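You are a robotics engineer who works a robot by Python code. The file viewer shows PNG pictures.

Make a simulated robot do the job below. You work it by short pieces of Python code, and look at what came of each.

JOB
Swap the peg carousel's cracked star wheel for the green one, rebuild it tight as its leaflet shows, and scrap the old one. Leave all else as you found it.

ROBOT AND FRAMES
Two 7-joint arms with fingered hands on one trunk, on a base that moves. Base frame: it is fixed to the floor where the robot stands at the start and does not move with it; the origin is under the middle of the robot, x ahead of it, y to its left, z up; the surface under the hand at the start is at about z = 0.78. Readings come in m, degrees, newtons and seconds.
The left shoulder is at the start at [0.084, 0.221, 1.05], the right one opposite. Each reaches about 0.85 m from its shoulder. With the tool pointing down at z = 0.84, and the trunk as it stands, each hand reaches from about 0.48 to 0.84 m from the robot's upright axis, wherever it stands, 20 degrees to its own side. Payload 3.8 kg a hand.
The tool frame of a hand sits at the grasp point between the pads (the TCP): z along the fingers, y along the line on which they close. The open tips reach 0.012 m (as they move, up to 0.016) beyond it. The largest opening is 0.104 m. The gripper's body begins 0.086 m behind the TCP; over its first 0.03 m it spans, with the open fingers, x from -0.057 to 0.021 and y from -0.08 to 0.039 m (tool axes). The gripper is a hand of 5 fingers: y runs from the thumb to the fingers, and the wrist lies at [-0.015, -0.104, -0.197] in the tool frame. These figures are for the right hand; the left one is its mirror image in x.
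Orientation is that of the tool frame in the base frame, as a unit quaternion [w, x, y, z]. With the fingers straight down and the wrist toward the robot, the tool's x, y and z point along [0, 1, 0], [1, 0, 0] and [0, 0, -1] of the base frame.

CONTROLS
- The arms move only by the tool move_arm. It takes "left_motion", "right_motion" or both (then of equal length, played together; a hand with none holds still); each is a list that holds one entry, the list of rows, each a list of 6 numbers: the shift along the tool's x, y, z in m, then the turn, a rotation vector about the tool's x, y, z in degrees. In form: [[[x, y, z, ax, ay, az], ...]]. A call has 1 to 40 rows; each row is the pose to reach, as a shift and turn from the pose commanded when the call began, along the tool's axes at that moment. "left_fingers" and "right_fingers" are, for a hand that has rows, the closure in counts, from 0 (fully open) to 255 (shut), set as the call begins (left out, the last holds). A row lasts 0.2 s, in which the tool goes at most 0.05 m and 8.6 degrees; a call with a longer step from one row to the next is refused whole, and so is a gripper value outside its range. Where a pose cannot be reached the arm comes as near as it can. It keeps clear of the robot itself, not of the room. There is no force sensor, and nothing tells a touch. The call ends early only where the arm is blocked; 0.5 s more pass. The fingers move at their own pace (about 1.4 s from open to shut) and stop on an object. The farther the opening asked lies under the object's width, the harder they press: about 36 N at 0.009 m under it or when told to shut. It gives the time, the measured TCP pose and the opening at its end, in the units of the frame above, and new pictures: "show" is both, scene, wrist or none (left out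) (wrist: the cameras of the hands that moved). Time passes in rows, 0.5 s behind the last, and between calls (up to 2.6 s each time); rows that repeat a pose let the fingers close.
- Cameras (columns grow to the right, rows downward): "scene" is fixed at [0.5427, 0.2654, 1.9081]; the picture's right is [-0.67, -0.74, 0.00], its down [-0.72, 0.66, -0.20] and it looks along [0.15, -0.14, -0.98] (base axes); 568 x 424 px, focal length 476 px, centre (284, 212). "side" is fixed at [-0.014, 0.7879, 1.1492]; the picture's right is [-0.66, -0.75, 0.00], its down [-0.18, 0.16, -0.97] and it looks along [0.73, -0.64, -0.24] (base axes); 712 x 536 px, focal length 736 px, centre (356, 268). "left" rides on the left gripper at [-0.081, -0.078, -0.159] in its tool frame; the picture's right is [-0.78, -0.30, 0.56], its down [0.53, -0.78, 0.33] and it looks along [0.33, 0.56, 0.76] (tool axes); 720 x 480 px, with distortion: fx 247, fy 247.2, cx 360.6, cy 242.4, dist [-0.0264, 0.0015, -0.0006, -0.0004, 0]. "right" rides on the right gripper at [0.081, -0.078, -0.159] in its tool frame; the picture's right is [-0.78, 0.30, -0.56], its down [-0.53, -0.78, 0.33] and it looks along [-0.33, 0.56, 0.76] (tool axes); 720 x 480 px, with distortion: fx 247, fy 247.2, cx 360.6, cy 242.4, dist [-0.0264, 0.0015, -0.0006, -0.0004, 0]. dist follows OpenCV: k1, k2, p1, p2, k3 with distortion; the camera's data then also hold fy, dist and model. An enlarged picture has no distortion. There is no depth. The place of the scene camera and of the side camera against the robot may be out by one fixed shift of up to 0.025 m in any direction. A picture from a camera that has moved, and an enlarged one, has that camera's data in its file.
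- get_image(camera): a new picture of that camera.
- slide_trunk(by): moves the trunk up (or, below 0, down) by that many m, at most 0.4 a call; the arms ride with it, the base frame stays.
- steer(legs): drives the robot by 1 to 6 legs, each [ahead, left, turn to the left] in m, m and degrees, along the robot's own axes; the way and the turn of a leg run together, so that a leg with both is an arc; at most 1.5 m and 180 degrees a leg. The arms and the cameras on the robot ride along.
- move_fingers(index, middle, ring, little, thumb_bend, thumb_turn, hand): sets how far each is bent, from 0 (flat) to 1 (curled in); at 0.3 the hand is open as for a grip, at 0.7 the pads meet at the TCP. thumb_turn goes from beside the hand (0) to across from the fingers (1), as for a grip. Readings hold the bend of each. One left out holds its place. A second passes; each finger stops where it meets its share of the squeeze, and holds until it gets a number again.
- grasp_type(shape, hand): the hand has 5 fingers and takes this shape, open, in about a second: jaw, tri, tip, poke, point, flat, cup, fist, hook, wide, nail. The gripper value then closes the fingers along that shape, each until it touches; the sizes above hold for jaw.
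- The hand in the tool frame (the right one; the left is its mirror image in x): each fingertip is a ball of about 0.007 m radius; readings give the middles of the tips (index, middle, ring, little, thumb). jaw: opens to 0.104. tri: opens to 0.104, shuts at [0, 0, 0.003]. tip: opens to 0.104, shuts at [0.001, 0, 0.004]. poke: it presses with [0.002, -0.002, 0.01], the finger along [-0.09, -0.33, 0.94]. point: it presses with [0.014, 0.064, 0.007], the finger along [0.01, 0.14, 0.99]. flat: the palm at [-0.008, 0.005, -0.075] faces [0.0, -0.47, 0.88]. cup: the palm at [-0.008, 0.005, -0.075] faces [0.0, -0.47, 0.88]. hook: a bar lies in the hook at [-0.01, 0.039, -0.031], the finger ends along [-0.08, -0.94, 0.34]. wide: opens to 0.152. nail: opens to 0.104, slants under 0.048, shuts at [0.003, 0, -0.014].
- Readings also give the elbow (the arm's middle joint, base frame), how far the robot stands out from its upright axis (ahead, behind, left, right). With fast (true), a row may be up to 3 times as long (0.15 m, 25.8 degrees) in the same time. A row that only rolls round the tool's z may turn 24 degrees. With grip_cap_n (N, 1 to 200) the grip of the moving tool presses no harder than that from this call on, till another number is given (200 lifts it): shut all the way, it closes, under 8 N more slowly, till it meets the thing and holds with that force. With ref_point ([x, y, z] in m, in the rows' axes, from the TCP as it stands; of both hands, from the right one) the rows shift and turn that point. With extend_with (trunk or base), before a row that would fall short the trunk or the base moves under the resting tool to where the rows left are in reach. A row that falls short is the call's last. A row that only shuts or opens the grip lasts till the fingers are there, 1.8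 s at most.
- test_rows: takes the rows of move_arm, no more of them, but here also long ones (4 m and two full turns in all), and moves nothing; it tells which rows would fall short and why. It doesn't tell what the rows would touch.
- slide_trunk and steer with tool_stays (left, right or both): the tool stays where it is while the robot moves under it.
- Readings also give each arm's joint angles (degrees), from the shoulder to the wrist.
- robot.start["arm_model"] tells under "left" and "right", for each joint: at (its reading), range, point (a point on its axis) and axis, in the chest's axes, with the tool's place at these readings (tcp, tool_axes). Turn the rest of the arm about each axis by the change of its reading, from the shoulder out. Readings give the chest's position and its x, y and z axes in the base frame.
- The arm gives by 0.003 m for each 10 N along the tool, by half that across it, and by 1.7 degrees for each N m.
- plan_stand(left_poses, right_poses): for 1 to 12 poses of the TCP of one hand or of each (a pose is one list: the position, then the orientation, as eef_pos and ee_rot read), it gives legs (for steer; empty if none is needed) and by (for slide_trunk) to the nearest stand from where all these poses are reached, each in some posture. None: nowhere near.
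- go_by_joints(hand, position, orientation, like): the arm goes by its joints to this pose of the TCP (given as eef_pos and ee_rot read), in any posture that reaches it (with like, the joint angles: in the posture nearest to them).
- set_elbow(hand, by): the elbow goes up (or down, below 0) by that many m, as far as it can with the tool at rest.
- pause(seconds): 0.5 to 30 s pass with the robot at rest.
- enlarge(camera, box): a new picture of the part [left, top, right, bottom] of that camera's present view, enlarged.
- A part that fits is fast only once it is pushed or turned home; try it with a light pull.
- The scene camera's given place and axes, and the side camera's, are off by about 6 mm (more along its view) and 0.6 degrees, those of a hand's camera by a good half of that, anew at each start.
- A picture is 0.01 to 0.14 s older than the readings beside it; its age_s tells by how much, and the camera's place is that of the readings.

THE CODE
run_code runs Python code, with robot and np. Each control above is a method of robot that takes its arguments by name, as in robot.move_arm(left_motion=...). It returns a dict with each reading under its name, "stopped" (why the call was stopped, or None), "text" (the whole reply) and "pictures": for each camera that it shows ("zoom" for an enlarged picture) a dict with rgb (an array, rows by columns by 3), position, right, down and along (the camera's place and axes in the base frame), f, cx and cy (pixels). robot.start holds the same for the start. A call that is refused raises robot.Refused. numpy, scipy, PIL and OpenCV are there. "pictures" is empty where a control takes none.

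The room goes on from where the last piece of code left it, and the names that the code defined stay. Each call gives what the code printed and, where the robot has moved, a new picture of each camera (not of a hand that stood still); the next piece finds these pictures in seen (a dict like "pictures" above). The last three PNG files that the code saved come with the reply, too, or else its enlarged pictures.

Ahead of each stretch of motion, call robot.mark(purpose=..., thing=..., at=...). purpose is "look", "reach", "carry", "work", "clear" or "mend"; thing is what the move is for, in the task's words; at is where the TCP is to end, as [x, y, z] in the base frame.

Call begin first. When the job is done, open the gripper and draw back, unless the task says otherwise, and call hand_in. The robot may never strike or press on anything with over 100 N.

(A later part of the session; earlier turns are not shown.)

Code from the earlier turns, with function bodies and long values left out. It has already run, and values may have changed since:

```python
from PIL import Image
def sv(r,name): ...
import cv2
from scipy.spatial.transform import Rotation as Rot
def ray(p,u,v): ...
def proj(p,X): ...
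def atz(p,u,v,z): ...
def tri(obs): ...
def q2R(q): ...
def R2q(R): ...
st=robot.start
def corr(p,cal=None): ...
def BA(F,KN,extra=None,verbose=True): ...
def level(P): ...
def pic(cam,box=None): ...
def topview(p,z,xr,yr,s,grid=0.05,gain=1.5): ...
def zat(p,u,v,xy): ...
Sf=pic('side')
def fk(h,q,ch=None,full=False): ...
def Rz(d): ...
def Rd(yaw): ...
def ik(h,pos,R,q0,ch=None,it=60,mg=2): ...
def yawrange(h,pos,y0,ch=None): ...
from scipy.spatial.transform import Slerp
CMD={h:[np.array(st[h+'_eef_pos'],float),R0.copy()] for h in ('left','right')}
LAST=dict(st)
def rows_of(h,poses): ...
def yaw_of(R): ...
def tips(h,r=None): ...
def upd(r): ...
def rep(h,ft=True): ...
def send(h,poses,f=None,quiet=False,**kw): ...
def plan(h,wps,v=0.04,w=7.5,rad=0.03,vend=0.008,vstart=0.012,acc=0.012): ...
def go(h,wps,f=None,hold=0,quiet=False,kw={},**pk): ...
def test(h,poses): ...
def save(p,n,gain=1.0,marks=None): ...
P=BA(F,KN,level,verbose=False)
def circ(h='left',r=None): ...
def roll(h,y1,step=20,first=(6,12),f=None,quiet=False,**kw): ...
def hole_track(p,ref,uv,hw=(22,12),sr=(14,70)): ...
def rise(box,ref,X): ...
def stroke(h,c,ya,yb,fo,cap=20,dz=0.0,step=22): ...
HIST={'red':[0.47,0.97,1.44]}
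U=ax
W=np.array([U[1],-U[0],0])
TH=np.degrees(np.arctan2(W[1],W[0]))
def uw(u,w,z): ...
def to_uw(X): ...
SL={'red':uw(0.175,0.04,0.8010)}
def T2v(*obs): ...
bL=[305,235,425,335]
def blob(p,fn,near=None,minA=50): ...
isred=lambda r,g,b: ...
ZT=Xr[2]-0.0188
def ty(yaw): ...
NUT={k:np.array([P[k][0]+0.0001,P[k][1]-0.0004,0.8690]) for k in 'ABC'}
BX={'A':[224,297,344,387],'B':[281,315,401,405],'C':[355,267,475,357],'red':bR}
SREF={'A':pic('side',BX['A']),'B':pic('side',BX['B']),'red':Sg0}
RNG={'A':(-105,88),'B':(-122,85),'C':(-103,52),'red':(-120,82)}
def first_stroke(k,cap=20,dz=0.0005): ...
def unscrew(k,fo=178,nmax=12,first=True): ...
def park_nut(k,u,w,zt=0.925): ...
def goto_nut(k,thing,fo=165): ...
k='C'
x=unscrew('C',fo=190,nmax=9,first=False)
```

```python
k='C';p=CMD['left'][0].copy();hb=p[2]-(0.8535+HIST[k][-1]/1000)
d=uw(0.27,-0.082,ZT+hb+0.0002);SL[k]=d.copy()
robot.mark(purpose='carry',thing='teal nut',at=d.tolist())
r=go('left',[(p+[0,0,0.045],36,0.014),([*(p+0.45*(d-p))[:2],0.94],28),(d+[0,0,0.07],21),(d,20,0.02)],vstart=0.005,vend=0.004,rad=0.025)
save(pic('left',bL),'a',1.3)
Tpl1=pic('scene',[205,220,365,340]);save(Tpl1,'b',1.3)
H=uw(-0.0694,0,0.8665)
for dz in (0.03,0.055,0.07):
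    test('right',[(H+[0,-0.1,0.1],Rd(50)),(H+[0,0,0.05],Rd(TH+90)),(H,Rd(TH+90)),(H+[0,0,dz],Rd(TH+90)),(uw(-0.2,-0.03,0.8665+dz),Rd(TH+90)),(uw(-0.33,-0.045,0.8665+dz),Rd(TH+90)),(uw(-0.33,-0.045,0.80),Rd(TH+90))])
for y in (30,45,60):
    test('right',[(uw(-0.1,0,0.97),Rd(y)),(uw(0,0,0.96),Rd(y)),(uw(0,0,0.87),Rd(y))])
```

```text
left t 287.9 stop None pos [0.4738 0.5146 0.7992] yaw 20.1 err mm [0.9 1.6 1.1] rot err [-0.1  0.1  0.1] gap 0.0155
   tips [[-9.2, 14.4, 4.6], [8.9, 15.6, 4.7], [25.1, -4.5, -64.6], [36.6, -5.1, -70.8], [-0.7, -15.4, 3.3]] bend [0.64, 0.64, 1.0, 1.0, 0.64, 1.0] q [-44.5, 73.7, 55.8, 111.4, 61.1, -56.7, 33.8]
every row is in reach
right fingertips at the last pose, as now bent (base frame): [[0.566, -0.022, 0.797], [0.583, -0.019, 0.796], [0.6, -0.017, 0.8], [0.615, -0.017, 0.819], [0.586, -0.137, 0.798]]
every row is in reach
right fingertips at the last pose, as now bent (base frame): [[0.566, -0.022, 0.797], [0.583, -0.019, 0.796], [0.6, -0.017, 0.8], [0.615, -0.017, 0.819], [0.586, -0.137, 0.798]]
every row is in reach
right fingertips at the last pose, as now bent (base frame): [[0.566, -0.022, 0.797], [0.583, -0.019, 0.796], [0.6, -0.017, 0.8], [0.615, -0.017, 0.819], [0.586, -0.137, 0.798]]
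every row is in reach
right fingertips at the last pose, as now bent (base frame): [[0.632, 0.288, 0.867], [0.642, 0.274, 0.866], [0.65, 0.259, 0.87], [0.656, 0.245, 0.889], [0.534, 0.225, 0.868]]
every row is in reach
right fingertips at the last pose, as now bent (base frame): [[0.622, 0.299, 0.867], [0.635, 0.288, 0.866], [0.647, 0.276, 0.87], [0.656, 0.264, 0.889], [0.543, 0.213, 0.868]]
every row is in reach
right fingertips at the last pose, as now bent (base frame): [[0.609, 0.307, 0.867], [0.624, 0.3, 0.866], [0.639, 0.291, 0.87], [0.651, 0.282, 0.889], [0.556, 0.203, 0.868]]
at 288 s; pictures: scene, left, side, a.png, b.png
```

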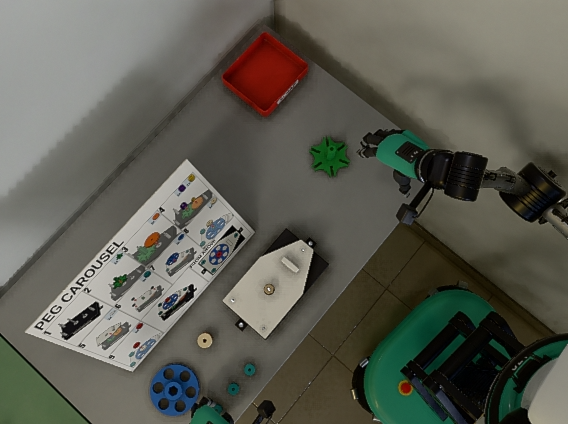

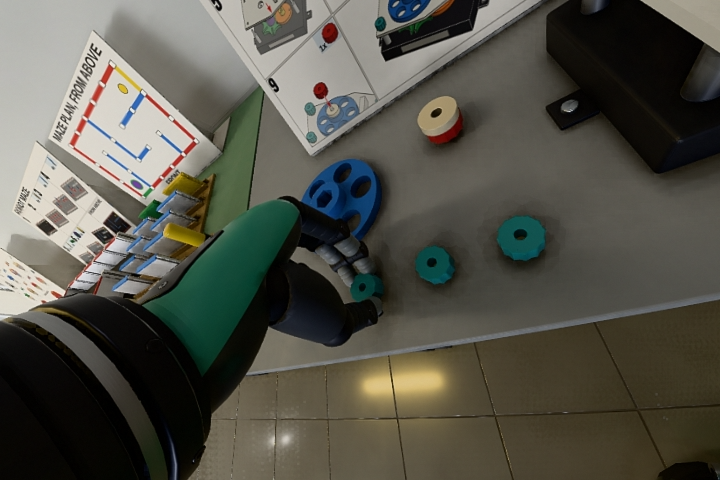

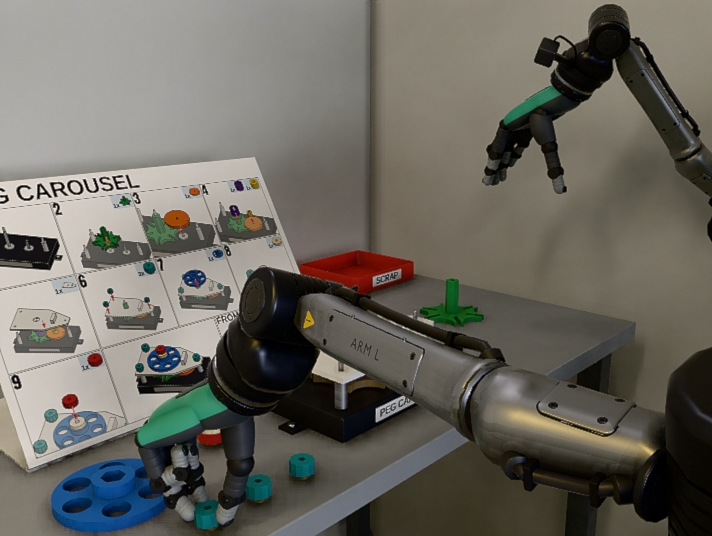

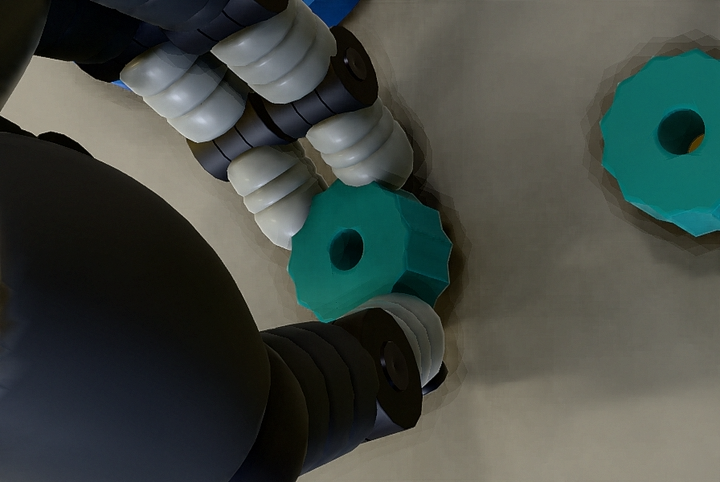

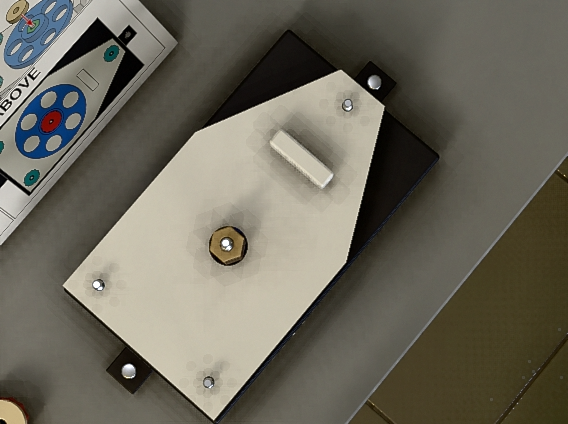

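```python
Hc=atz(corr(Tpl1),301.3,158.3,0.871);print(Hc,to_uw(Hc))
def resample(ps,n,start):
    if len(ps)==n: return ps
    Pp=np.array([start[0]]+[p for p,R in ps]);sl=Slerp(np.arange(len(ps)+1),Rot.from_matrix(np.array([start[1]]+[R for p,R in ps])))
    t=np.linspace(0,len(ps),n+1)[1:]
    return [(np.array([np.interp(x,np.arange(len(Pp)),Pp[:,i]) for i in range(3)]),sl(x).as_matrix()) for x in t]
def send2(pl,pr_,fl=None,fr=None,dl=0,dr=0,**kw):
    pl=[tuple(CMD['left'])]*dl+pl;pr_=[tuple(CMD['right'])]*dr+pr_
    n=max(len(pl),len(pr_));pl=resample(pl,n,CMD['left']) if dl==0 else pl+[pl[-1]]*(n-len(pl));pr_=resample(pr_,n,CMD['right']) if dr==0 else pr_+[pr_[-1]]*(n-len(pr_))
    a=dict(left_motion=[rows_of('left',pl)],right_motion=[rows_of('right',pr_)])
    if fl is not None:a['left_fingers']=int(fl)
    if fr is not None:a['right_fingers']=int(fr)
    r=robot.move_arm(**a,**kw);upd(r)
    CMD['left']=[np.array(pl[-1][0]),pl[-1][1].copy()];CMD['right']=[np.array(pr_[-1][0]),pr_[-1][1].copy()]
    if r['stopped']:print('STOPPED',r['text'])
    rep('left');rep('right');return r
p=CMD['left'][0].copy()
robot.mark(purpose='clear',thing='teal nut',at=(p+[0,0,0.04]).tolist())
send('left',[tuple(CMD['left'])],175,quiet=True)
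H=np.array([Hc[0],Hc[1],0.8672]);YH=TH+90
robot.mark(purpose='reach',thing='top plate handle',at=H.tolist())
r=robot.grasp_type(shape='tri',hand='right');upd(r)
pl=plan('left',[(p+[0,0,0.08],20),([0.57,0.44,0.96],10)],rad=0.05)
pr_=plan('right',[(H+[0,-0.07,0.09],YH-30),(H+[0,0,0.03],YH)],rad=0.05,w=8)
r=send2(pl,pr_,fr=180)
bRc=[295,235,415,335]
Ra=pic('right',[270,215,450,365]);save(Ra,'a',1.5);Sa=pic('side',[335,265,455,355]);save(Sa,'b',1.3,tips('right')[[0,1,4]])
```

```text
[0.5937 0.1853 0.871 ] [-0.0696 -0.0004  0.871 ]
left t 294.1 stop None pos [0.5704 0.4419 0.959 ] yaw 10.0 err mm [ 0.4  1.9 -1. ] rot err [-0.2  0.1 -0. ] gap 0.0332
   tips [[-9.1, 22.5, 4.3], [8.5, 23.9, 4.0], [25.1, -7.7, -56.3], [35.7, -9.0, -61.0], [0.7, -23.7, 3.1]] bend [0.58, 0.57, 0.95, 0.96, 0.58, 1.0] q [-36.7, 99.4, 65.1, 98.1, 80.8, -69.1, 28.5]
right t 294.1 stop None pos [0.5928 0.1857 0.8964] yaw 96.8 err mm [-0.9  0.4 -0.8] rot err [-0.2  0.1  0. ] gap 0.0305
   tips [[9.1, 22.4, 4.1], [-9.1, 21.6, 3.3], [-24.4, -7.1, -54.7], [-35.8, -9.1, -61.6], [-0.1, -22.4, 2.5]] bend [0.58, 0.58, 0.95, 0.96, 0.58, 1.0] q [102.2, -18.1, -59.9, 25.5, 91.1, -79.5, -56.5]
at 294 s; pictures: scene, right, left, side, a.png, b.png
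```

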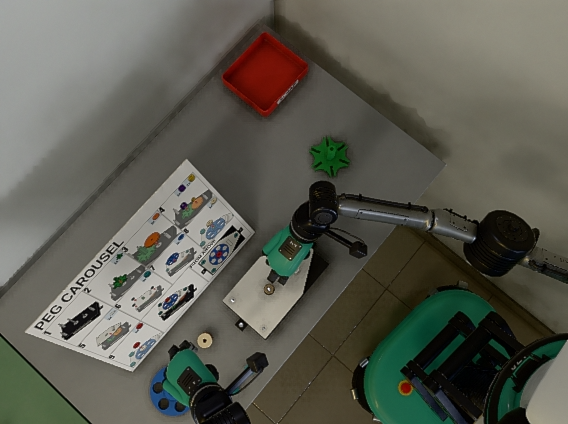

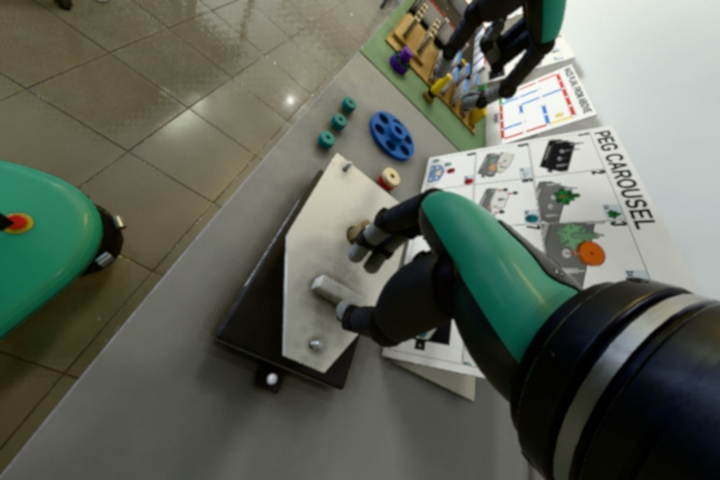

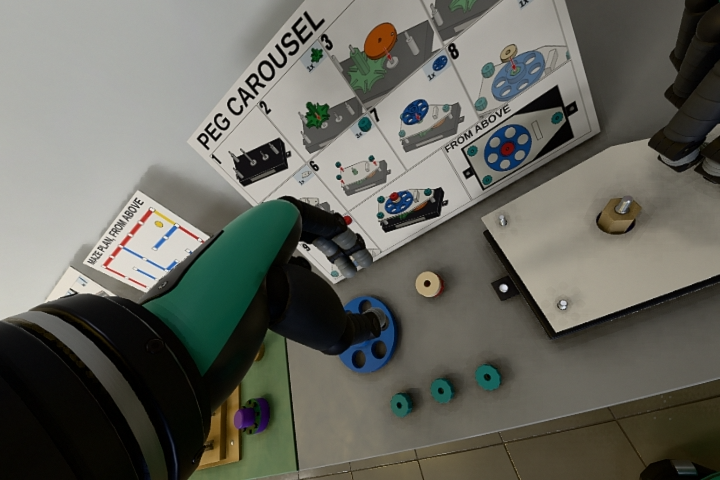

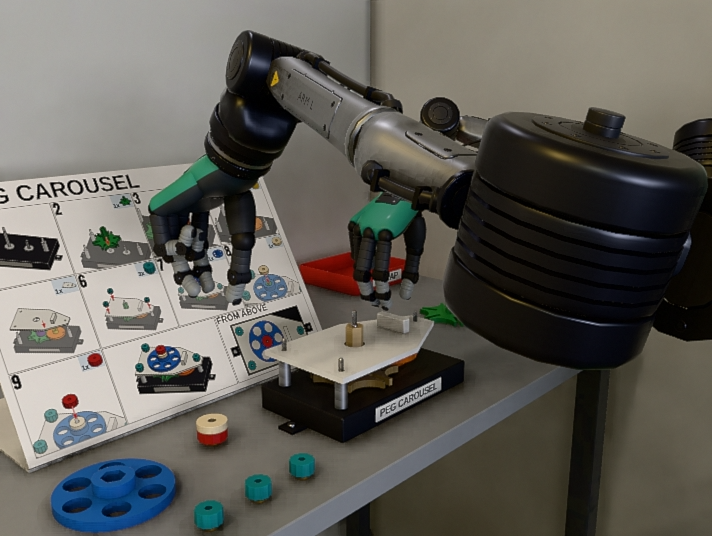

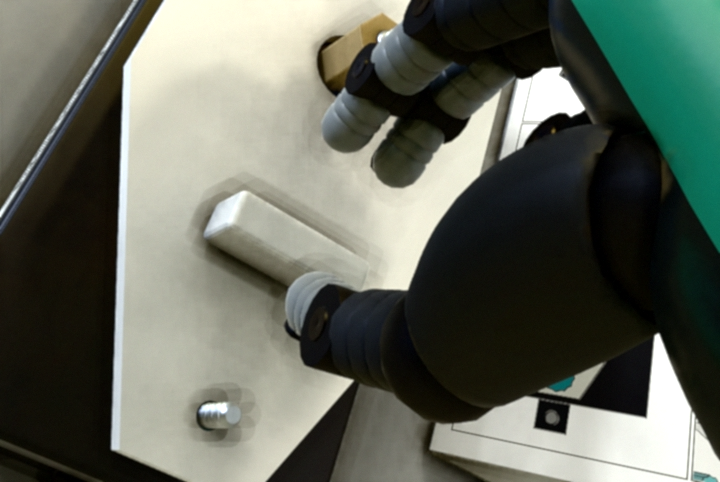

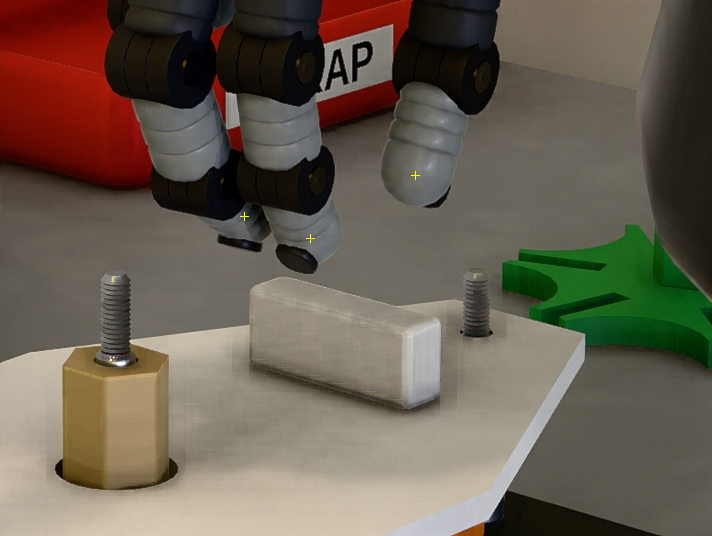

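```python
bP=[255,295,445,400]
Sp0=pic('side',bP);Tp0=pic('scene',[205,270,301,342]);Lp0=pic('left',[460,170,700,350])
H=H+[0.0005,-0.0003,0]
r=go('right',[(H,YH,0.012)],vend=0.005,quiet=True)
r=send('right',[tuple(CMD['right'])],255)
Rp0=pic('right',[270,215,450,365]);Sp1=pic('side',bP)
robot.mark(purpose='carry',thing='top plate',at=uw(-0.33,-0.045,0.80).tolist())
r=go('right',[(H+[0,0,0.006],YH,0.003)],vstart=0.002,vend=0.002)
Sp2=pic('side',bP);save(Sp1,'a',1.3);save(Sp2,'b',1.3);save(pic('right',[270,215,450,365]),'c',1.4)
```

```text
right t 297.0 stop None pos [0.5926 0.1854 0.8672] yaw 96.8 err mm [-1.6  0.4  0. ] rot err [-0.1  0.1  0. ] gap 0.0029
   tips [[8.2, 7.6, 4.1], [-8.4, 10.1, 3.6], [-25.6, -6.8, -60.5], [-36.1, -8.7, -65.8], [-0.4, -11.9, 3.0]] bend [0.68, 0.69, 0.98, 1.0, 0.66, 1.0] q [99.9, -16.5, -65.9, 27.3, 95.6, -76.1, -57.3]
right t 298.0 stop None pos [0.5939 0.1842 0.8739] yaw 96.8 err mm [-0.3 -0.8  0.7] rot err [-0.2  0.1  0. ] gap 0.0023
   tips [[8.0, 9.5, 4.9], [-8.4, 10.1, 3.6], [-25.6, -4.9, -64.9], [-36.4, -6.5, -69.2], [0.6, -10.5, 2.6]] bend [0.68, 0.69, 1.0, 1.0, 0.66, 1.0] q [102.5, -15.9, -72.4, 27.2, 103.1, -75.0, -57.3]
at 298 s; pictures: scene, right, side, a.png, b.png, c.png
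```

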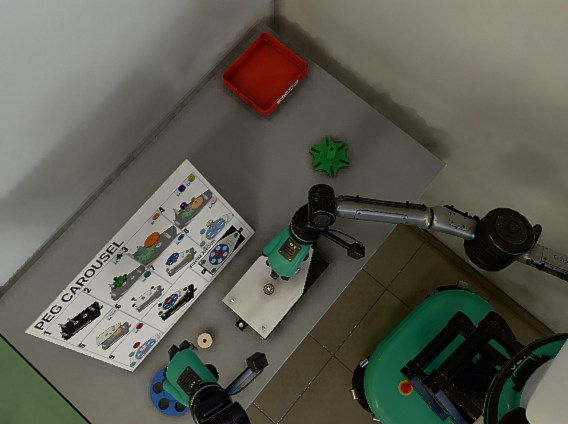

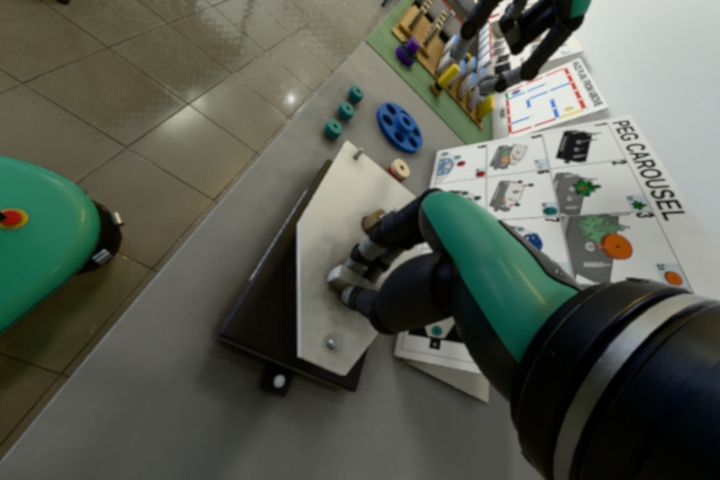

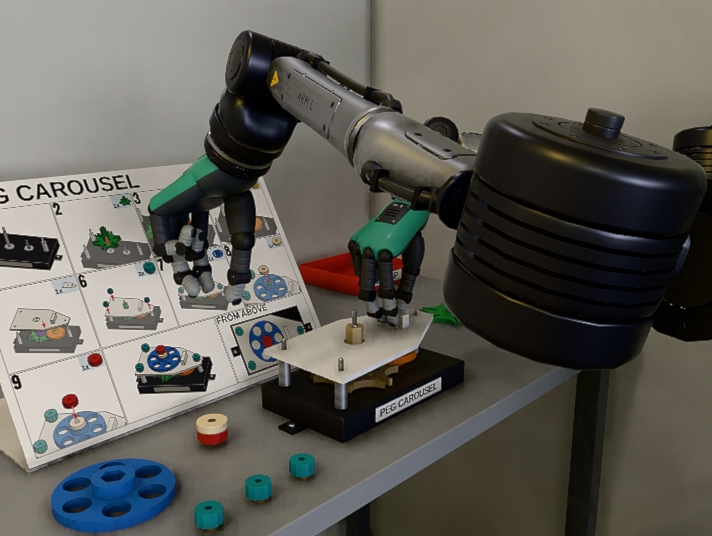

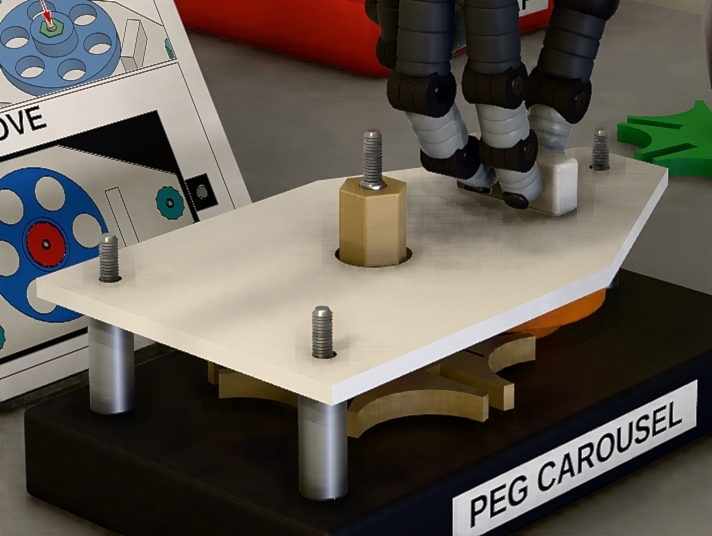

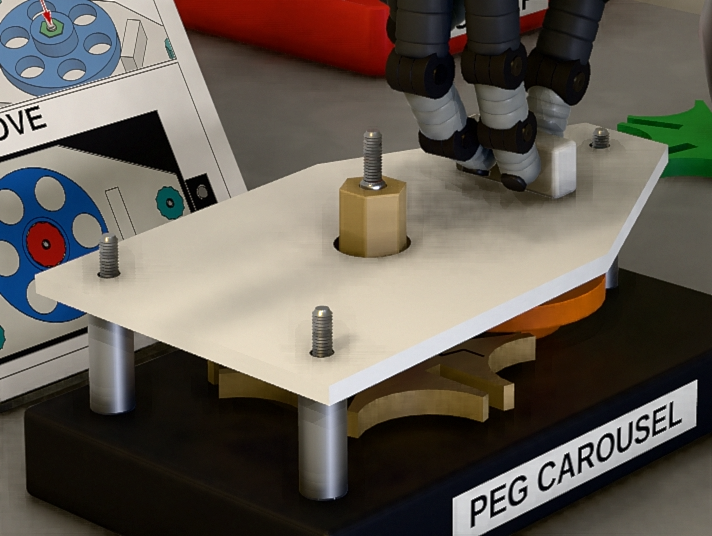

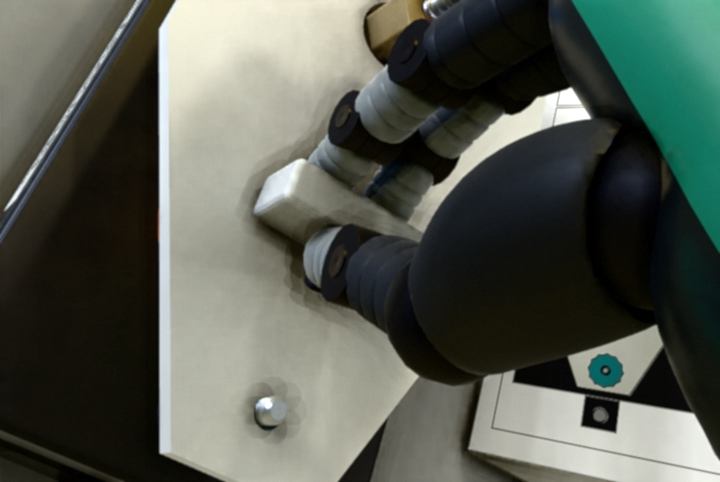

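```python
def RW(d): return Rot.from_rotvec(W*np.radians(d)).as_matrix()
def RU(d): return Rot.from_rotvec(U*np.radians(d)).as_matrix()
r=go('right',[(H+[0,0,0.008],RW(3.0)@Rd(YH),0.003)],vstart=0.002,vend=0.002,w=1.5)
Sp3=pic('side',bP);save(Sp3,'a',1.3);save(pic('left',[460,170,700,350]),'b',1.3)
```

```text
right t 298.9 stop None pos [0.5935 0.1842 0.8744] yaw 96.8 err mm [-0.7 -0.8 -0.8] rot err [-0.2 -0.1  0. ] gap 0.002
   tips [[8.0, 9.5, 4.9], [-8.4, 10.1, 3.6], [-24.8, -4.0, -66.0], [-36.5, -5.8, -70.7], [0.6, -10.5, 2.6]] bend [0.67, 0.68, 1.0, 1.0, 0.67, 1.0] q [101.8, -12.7, -74.6, 31.3, 107.5, -72.5, -57.4]
at 299 s; pictures: scene, side, a.png, b.png
```

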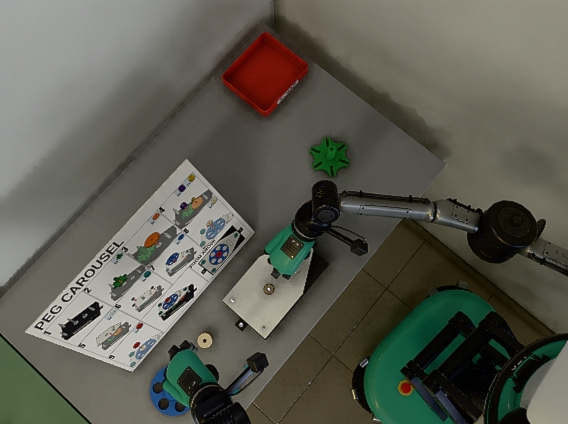

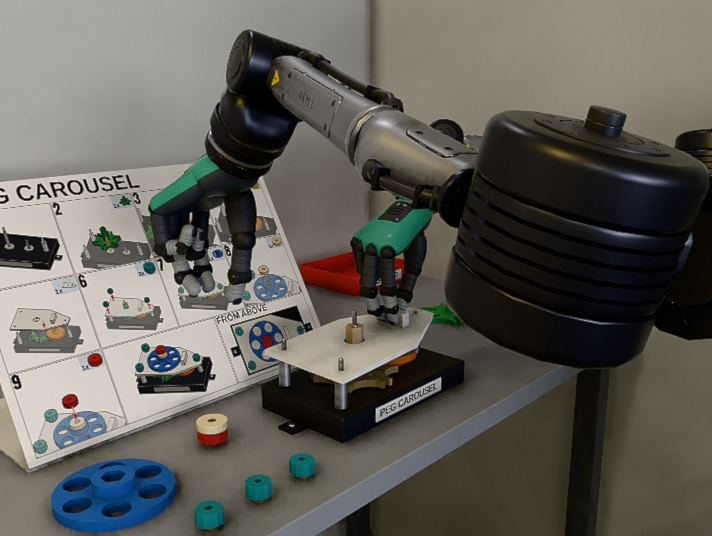

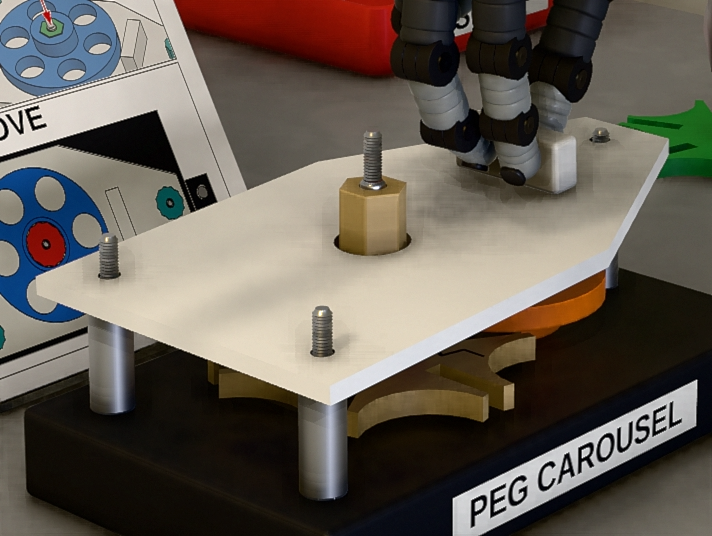

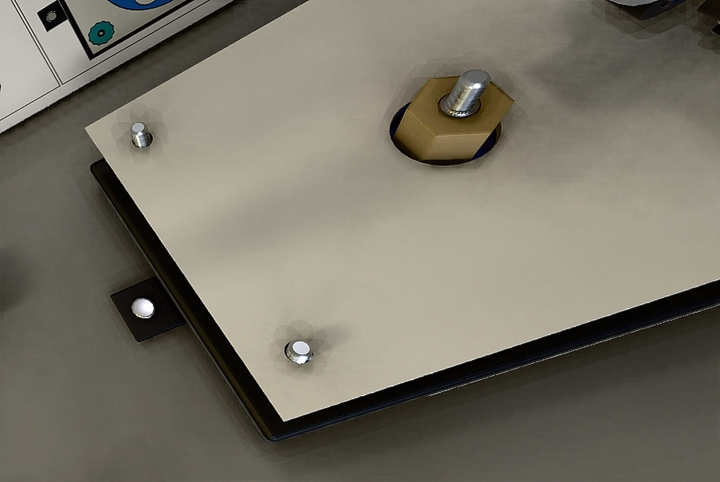

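```python
def crop(p,X,hw=70,k=3,gain=1.3):
    u,v=proj(corr(p),X);M=np.array([[k,0,-(u-0.5-hw)*k],[0,k,-(v-0.5-hw)*k]],float)
    im=cv2.warpAffine(p['rgb'],M,(2*hw*k,2*hw*k),flags=cv2.INTER_CUBIC)
    return np.clip(im*float(gain),0,255).astype(np.uint8)
def look(cam,X,full=None,half=None):
    f=full or pic(cam);pc=corr(f);d=np.asarray(X)-pc['position'];x=d@pc['right']/(d@pc['along']);y=d@pc['down']/(d@pc['along'])
    if cam in('left','right'):
        r2=x*x+y*y;s=1-0.0264*r2+0.0015*r2*r2;x*=s;y*=s
    u=f['cx']+f['f']*x;v=f['cy']+f['f']*y;Hh,Ww=f['rgb'].shape[:2];hw=half or Ww/12;hh=hw*Hh/Ww
    u=np.clip(u,hw,Ww-hw);v=np.clip(v,hh,Hh-hh)
    return pic(cam,[u-hw,v-hh,u+hw,v+hh])
hA=np.array([*P['A'][:2],0.855]);hB=np.array([*P['B'][:2],0.8545]);hC=np.array([*P['C'][:2],0.863]);hO=np.array([*P['red'][:2],0.857])
fl_=pic('left');fs_=pic('side');ft_=pic('scene');fr_=pic('right')
row1=np.hstack([crop(look('left',X,fl_),X,60,3,1.1) for X in (hA,hB)]+[crop(look('right',hC,fr_),hC,60,3,1.1)])
row2=np.hstack([crop(look('side',X,fs_),X,60,3) for X in (hA,hB,hC)])
Image.fromarray(np.vstack([row1,row2])).save('a.png')
Tp1=pic('scene',[205,270,301,342])
Image.fromarray(np.vstack([np.hstack([crop(T,X,36,5,1.1) for X in (hA,hB,hO)]) for T in (Tp0,Tp1)])).save('b.png')
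```

```text
at 299 s; pictures: a.png, b.png
```

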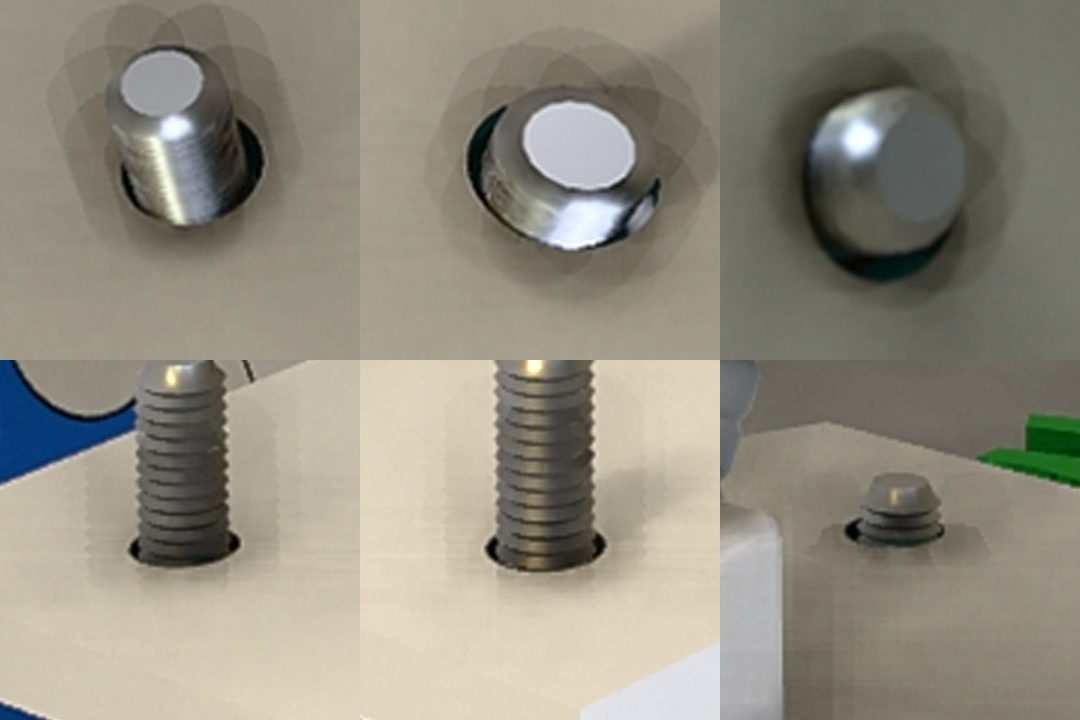

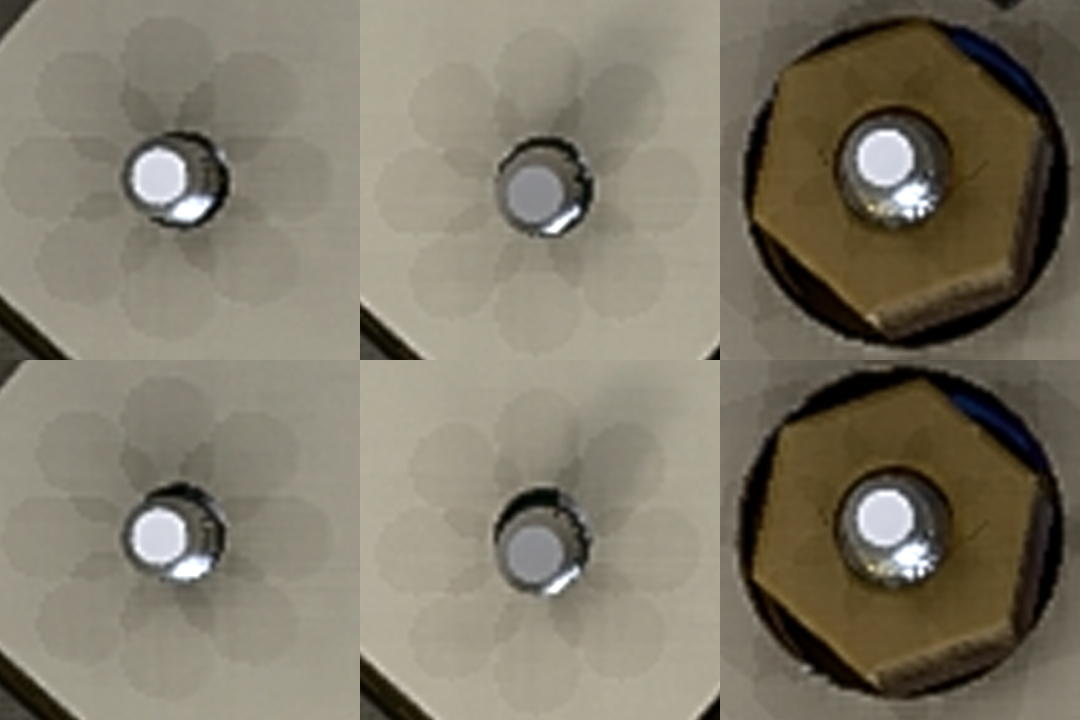

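```python
r=go('right',[(H+[0,0,0.008],RW(8.0)@Rd(YH),0.003)],vstart=0.002,vend=0.002,w=1.7)
Sp4=pic('side',bP);save(Sp4,'a',1.3);save(pic('right',[270,215,450,365]),'b',1.4)
```

```text
right t 300.0 stop None pos [0.594  0.1853 0.8743] yaw 96.3 err mm [-0.2  0.3 -0.9] rot err [-0.4  0.1 -0.4] gap 0.002
   tips [[10.0, 8.3, 5.4], [-8.4, 10.1, 3.6], [-24.8, -4.0, -66.0], [-36.5, -5.8, -70.7], [0.6, -10.5, 2.6]] bend [0.67, 0.68, 1.0, 1.0, 0.66, 1.0] q [101.1, -8.1, -78.1, 37.2, 114.5, -67.9, -58.0]
at 300 s; pictures: scene, right, side, a.png, b.png
```

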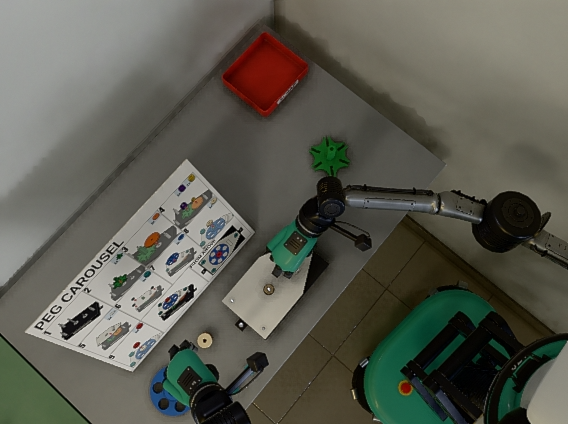

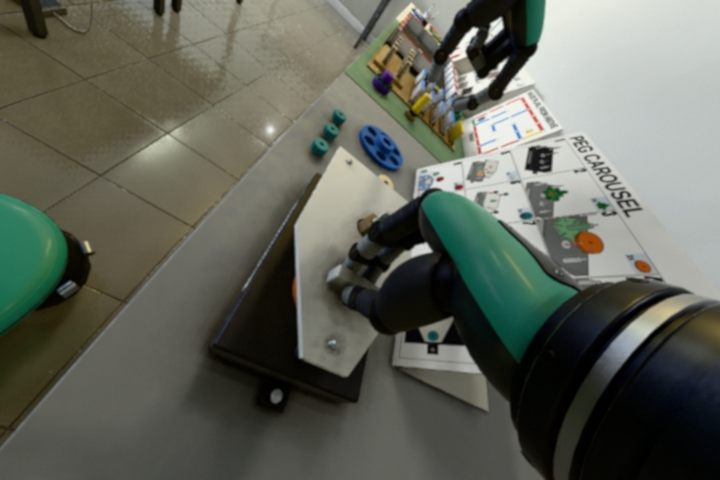

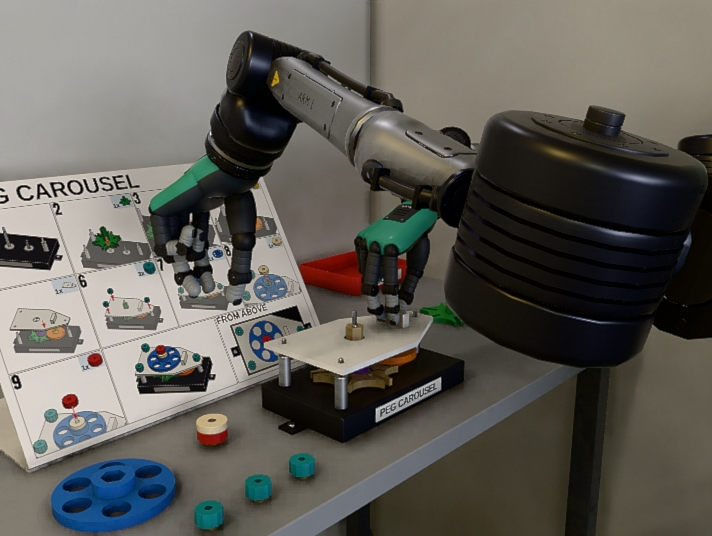

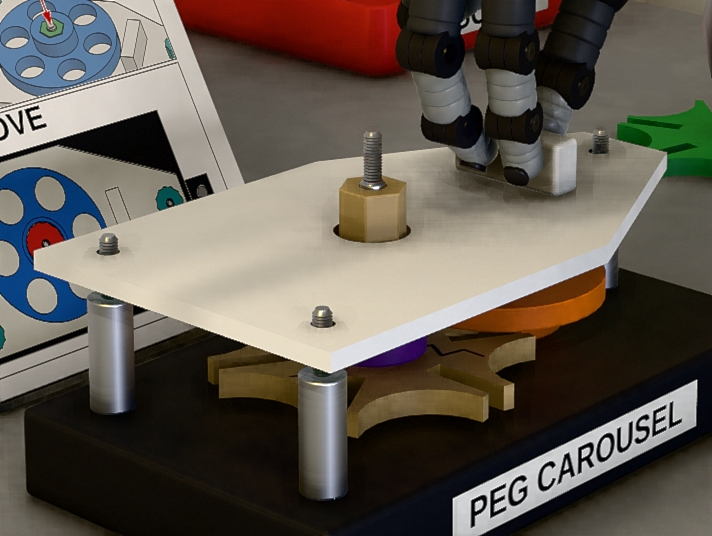

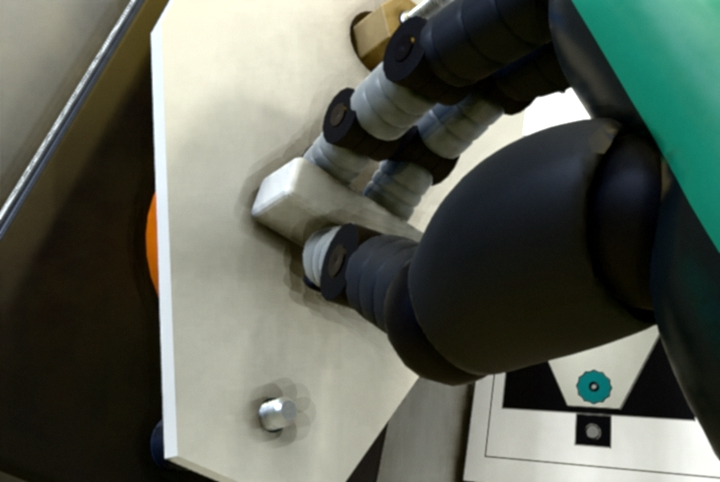

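```python
RH=RW(8.0)@Rd(YH)
r=go('right',[(H+[0,0,0.025],RH,0.005),(H+[0,0,0.066],RH,0.01)],vstart=0.003,vend=0.005)
Sp5=pic('side',[255,265,445,400]);save(Sp5,'a',1.3);Tp5=pic('scene',[205,220,365,340]);save(Tp5,'b',1.3);Rp5=pic('right',[270,215,450,365])
```

```text
right t 302.0 stop None pos [0.5931 0.1852 0.9341] yaw 96.3 err mm [-1.1  0.2  0.9] rot err [-0.4  0.1 -0.4] gap 0.0018
   tips [[9.3, 8.0, 5.1], [-8.6, 9.1, 4.0], [-24.8, -4.0, -66.0], [-36.5, -5.8, -70.7], [0.6, -10.5, 2.6]] bend [0.67, 0.68, 1.0, 1.0, 0.66, 1.0] q [108.0, -9.4, -78.8, 34.3, 119.0, -71.7, -56.4]
at 302 s; pictures: scene, right, side, a.png, b.png
```

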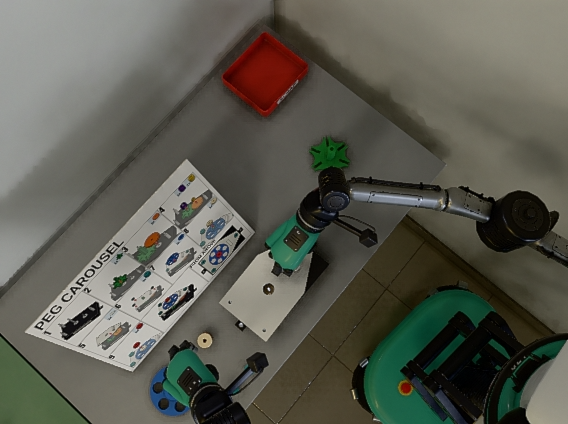

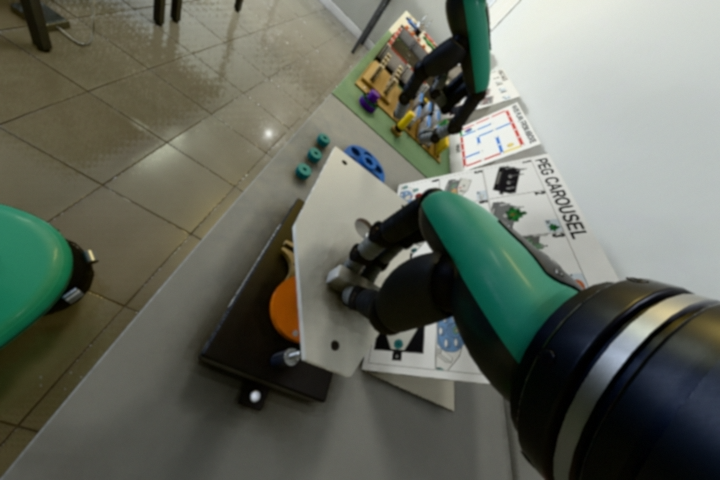

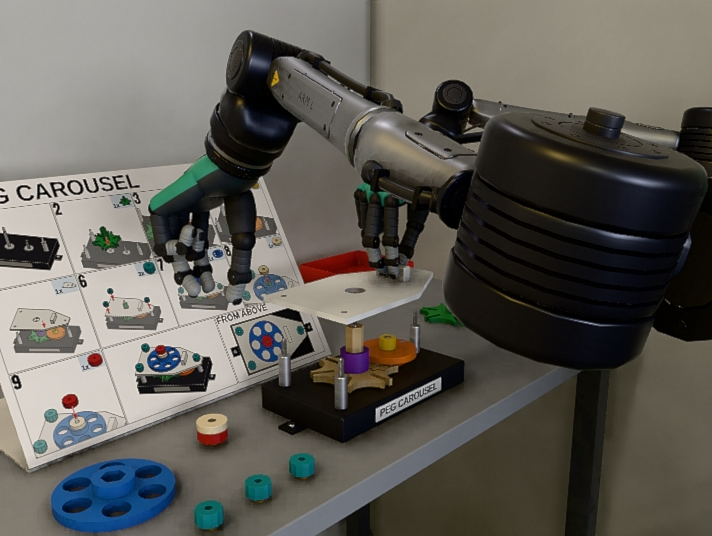

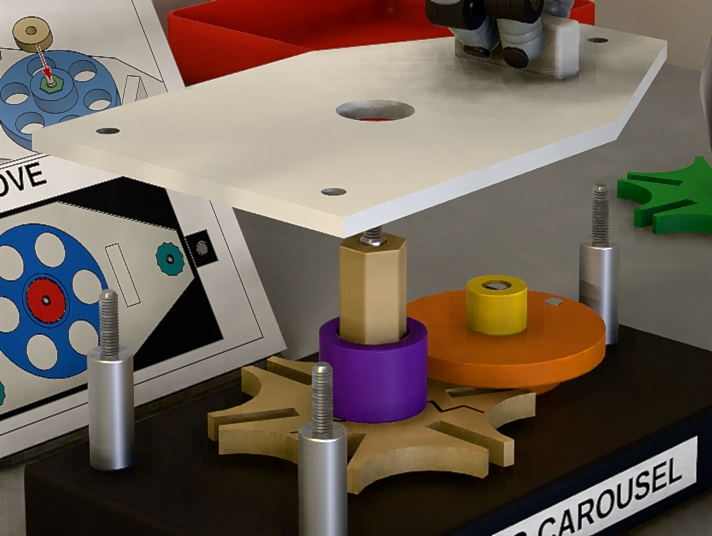

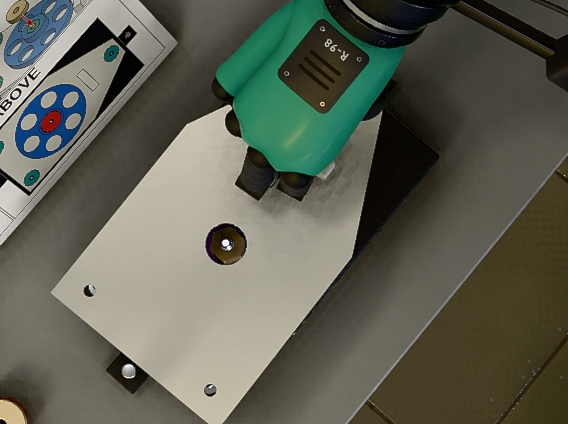

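```python
print('post top',zat(Sp5,298,428,P['B']),zat(Sp5,347,428,P['B']),'stud top',zat(Sp5,322,365,P['B']))
d=uw(-0.345,-0.043,ZT+0.0194+0.0002);SL['plate']=d.copy();p=CMD['right'][0].copy()
r=go('right',[([*d[:2],p[2]],RH),(d,RH,0.018)],v=0.035,vend=0.003,rad=0.05,acc=0.008)
uv=proj(corr(Sf),d);print(uv)
save(pic('scene',[290,120,450,240]),'a',1.3);save(pic('right',[230,130,470,400]),'b',1.3)
```

```text
post top (np.float64(0.8482), np.float64(-0.0067)) (np.float64(0.8481), np.float64(0.0072)) stud top (np.float64(0.8671), np.float64(0.0002))
STOPPED time_s: 303.9
left_eef_pos: [0.5702, 0.4428, 0.9606]
left_ee_rot: [0.0, 0.643, 0.766, -0.003]
left_finger_gap: 0.0332
left_shape: tri
left_bend: [0.58, 0.57, 0.95, 0.96, 0.58, 1.0]
left_fingertips: [[-0.0091, 0.0225, 0.0043], [0.0085, 0.0239, 0.004], [0.0251, -0.0077, -0.0563], [0.0357, -0.009, -0.061], [0.0007, -0.0237, 0.0031]]
left_joint angles: [-36.7, 99.4, 65.1, 98.2, 80.8, -69.2, 28.6]
left_elbow: [0.1486, 0.505, 1.085]
right_eef_pos: [0.5871, 0.0298, 0.9321]
right_ee_rot: [-0.004, -0.06, 0.996, 0.069]
right_finger_gap: 0.0017
right_shape: tri
right_bend: [0.67, 0.68, 1.0, 1.0, 0.66, 1.0]
right_fingertips: [[0.0089, 0.0093, 0.0053], [-0.0086, 0.0091, 0.004], [-0.0248, -0.004, -0.066], [-0.0365, -0.0058, -0.0707], [0.0006, -0.0105, 0.0026]]
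right_joint angles: [106.4, 22.0, -80.8, 66.3, 123.5, -72.3, -55.6]
right_elbow: [0.3649, -0.3025, 1.0625]
right joints allow a turn about the tool's z of: [200.0, -40.0]
trunk travel left (down, up): [-0.139, 0.317]
robot x, y, heading: [0.0036, -0.0002, 0.1]
stands out: [0.673, 0.32, 0.568, 0.375]
chest position: [0.0462, 0.0011, 1.0593]
chest axes: [[0.9657, -0.0004, -0.2595], [0.0001, 1.0, -0.0011], [0.2595, 0.001, 0.9657]]
stopped in row 7 (right hand): the arm was blocked; the commanded pose is now the measured one
right t 303.9 stop stopped in row 7 (right hand): the arm was blocked; the commanded pose is now the measured one pos [0.5871 0.0298 0.9321] yaw 96.9 err mm [  3.5 123.  131.3] rot err [-0.1 -0.   0.2] gap 0.0017
   tips [[8.9, 9.3, 5.3], [-8.6, 9.1, 4.0], [-24.8, -4.0, -66.0], [-36.5, -5.8, -70.7], [0.6, -10.5, 2.6]] bend [0.67, 0.68, 1.0, 1.0, 0.66, 1.0] q [106.4, 22.0, -80.8, 66.3, 123.5, -72.3, -55.6]
[533.7557 324.6208]
at 304 s; pictures: scene, right, side, a.png, b.png
```

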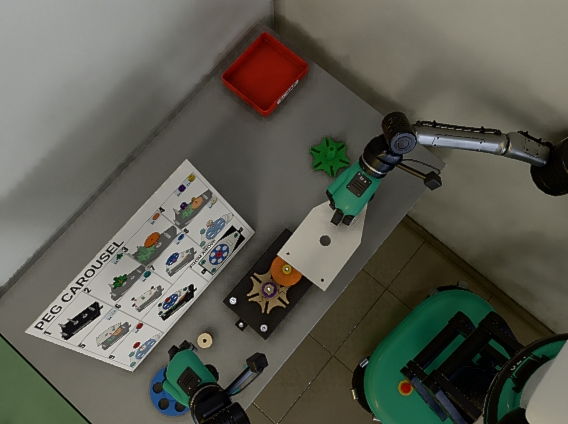

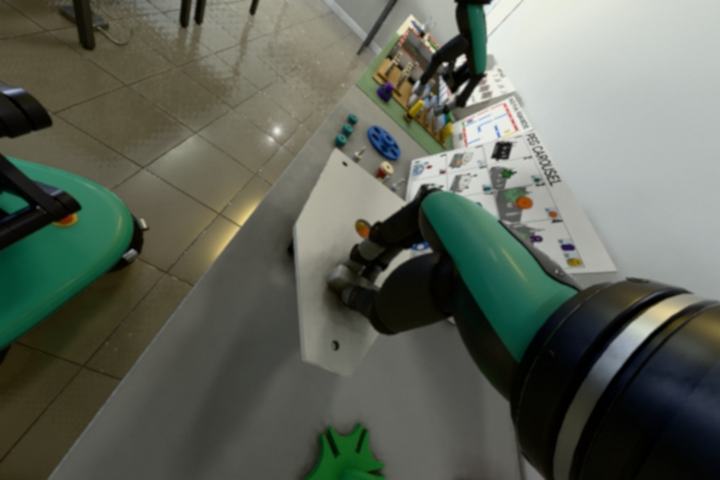

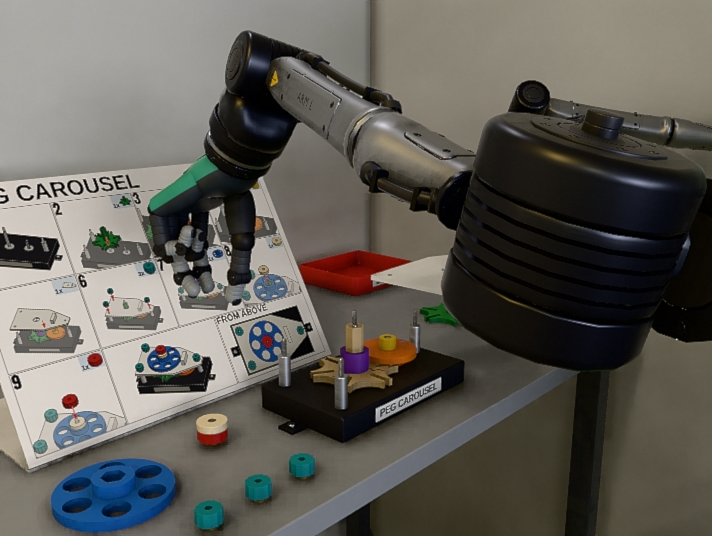

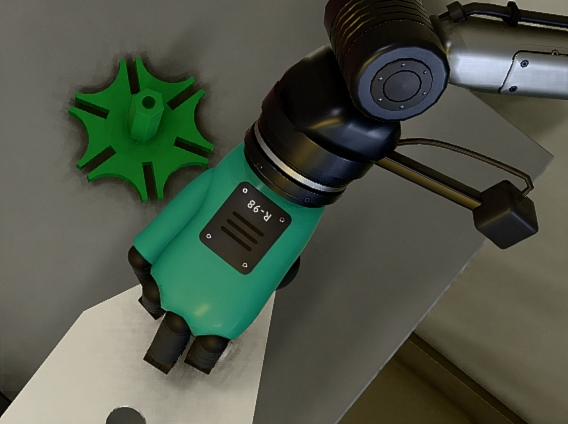

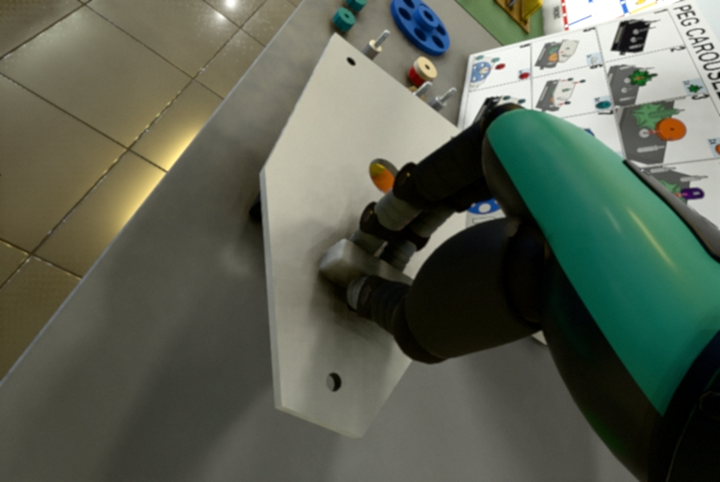

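```python
CMD['right']=[np.array(LAST['right_eef_pos']),q2R(LAST['right_ee_rot'])]
Tw=pic('scene',[380,190,568,340]);save(Tw,'a',2.0)
Te=pic('scene',[440,90,568,220]);save(Te,'b',2.0)
Lw=st['pictures']['left'];print({k:v for k,v in Lw.items() if k!='rgb'})
save(pic('side'),'c',1.5)
```

```text
{'position': array([0.306 , 0.2966, 1.226 ]), 'right': array([-0.296 , -0.7768, -0.5558]), 'down': array([-0.7762,  0.5348, -0.334 ]), 'along': array([ 0.5567,  0.3326, -0.7612]), 'f': 247.0, 'cx': 360.6, 'cy': 242.4, 'fy': 247.2, 'dist': array([-0.0264,  0.0015, -0.0006, -0.0004,  0.    ]), 'model': 'radial', 'age_s': 0.038}
at 304 s; pictures: a.png, b.png, c.png
```

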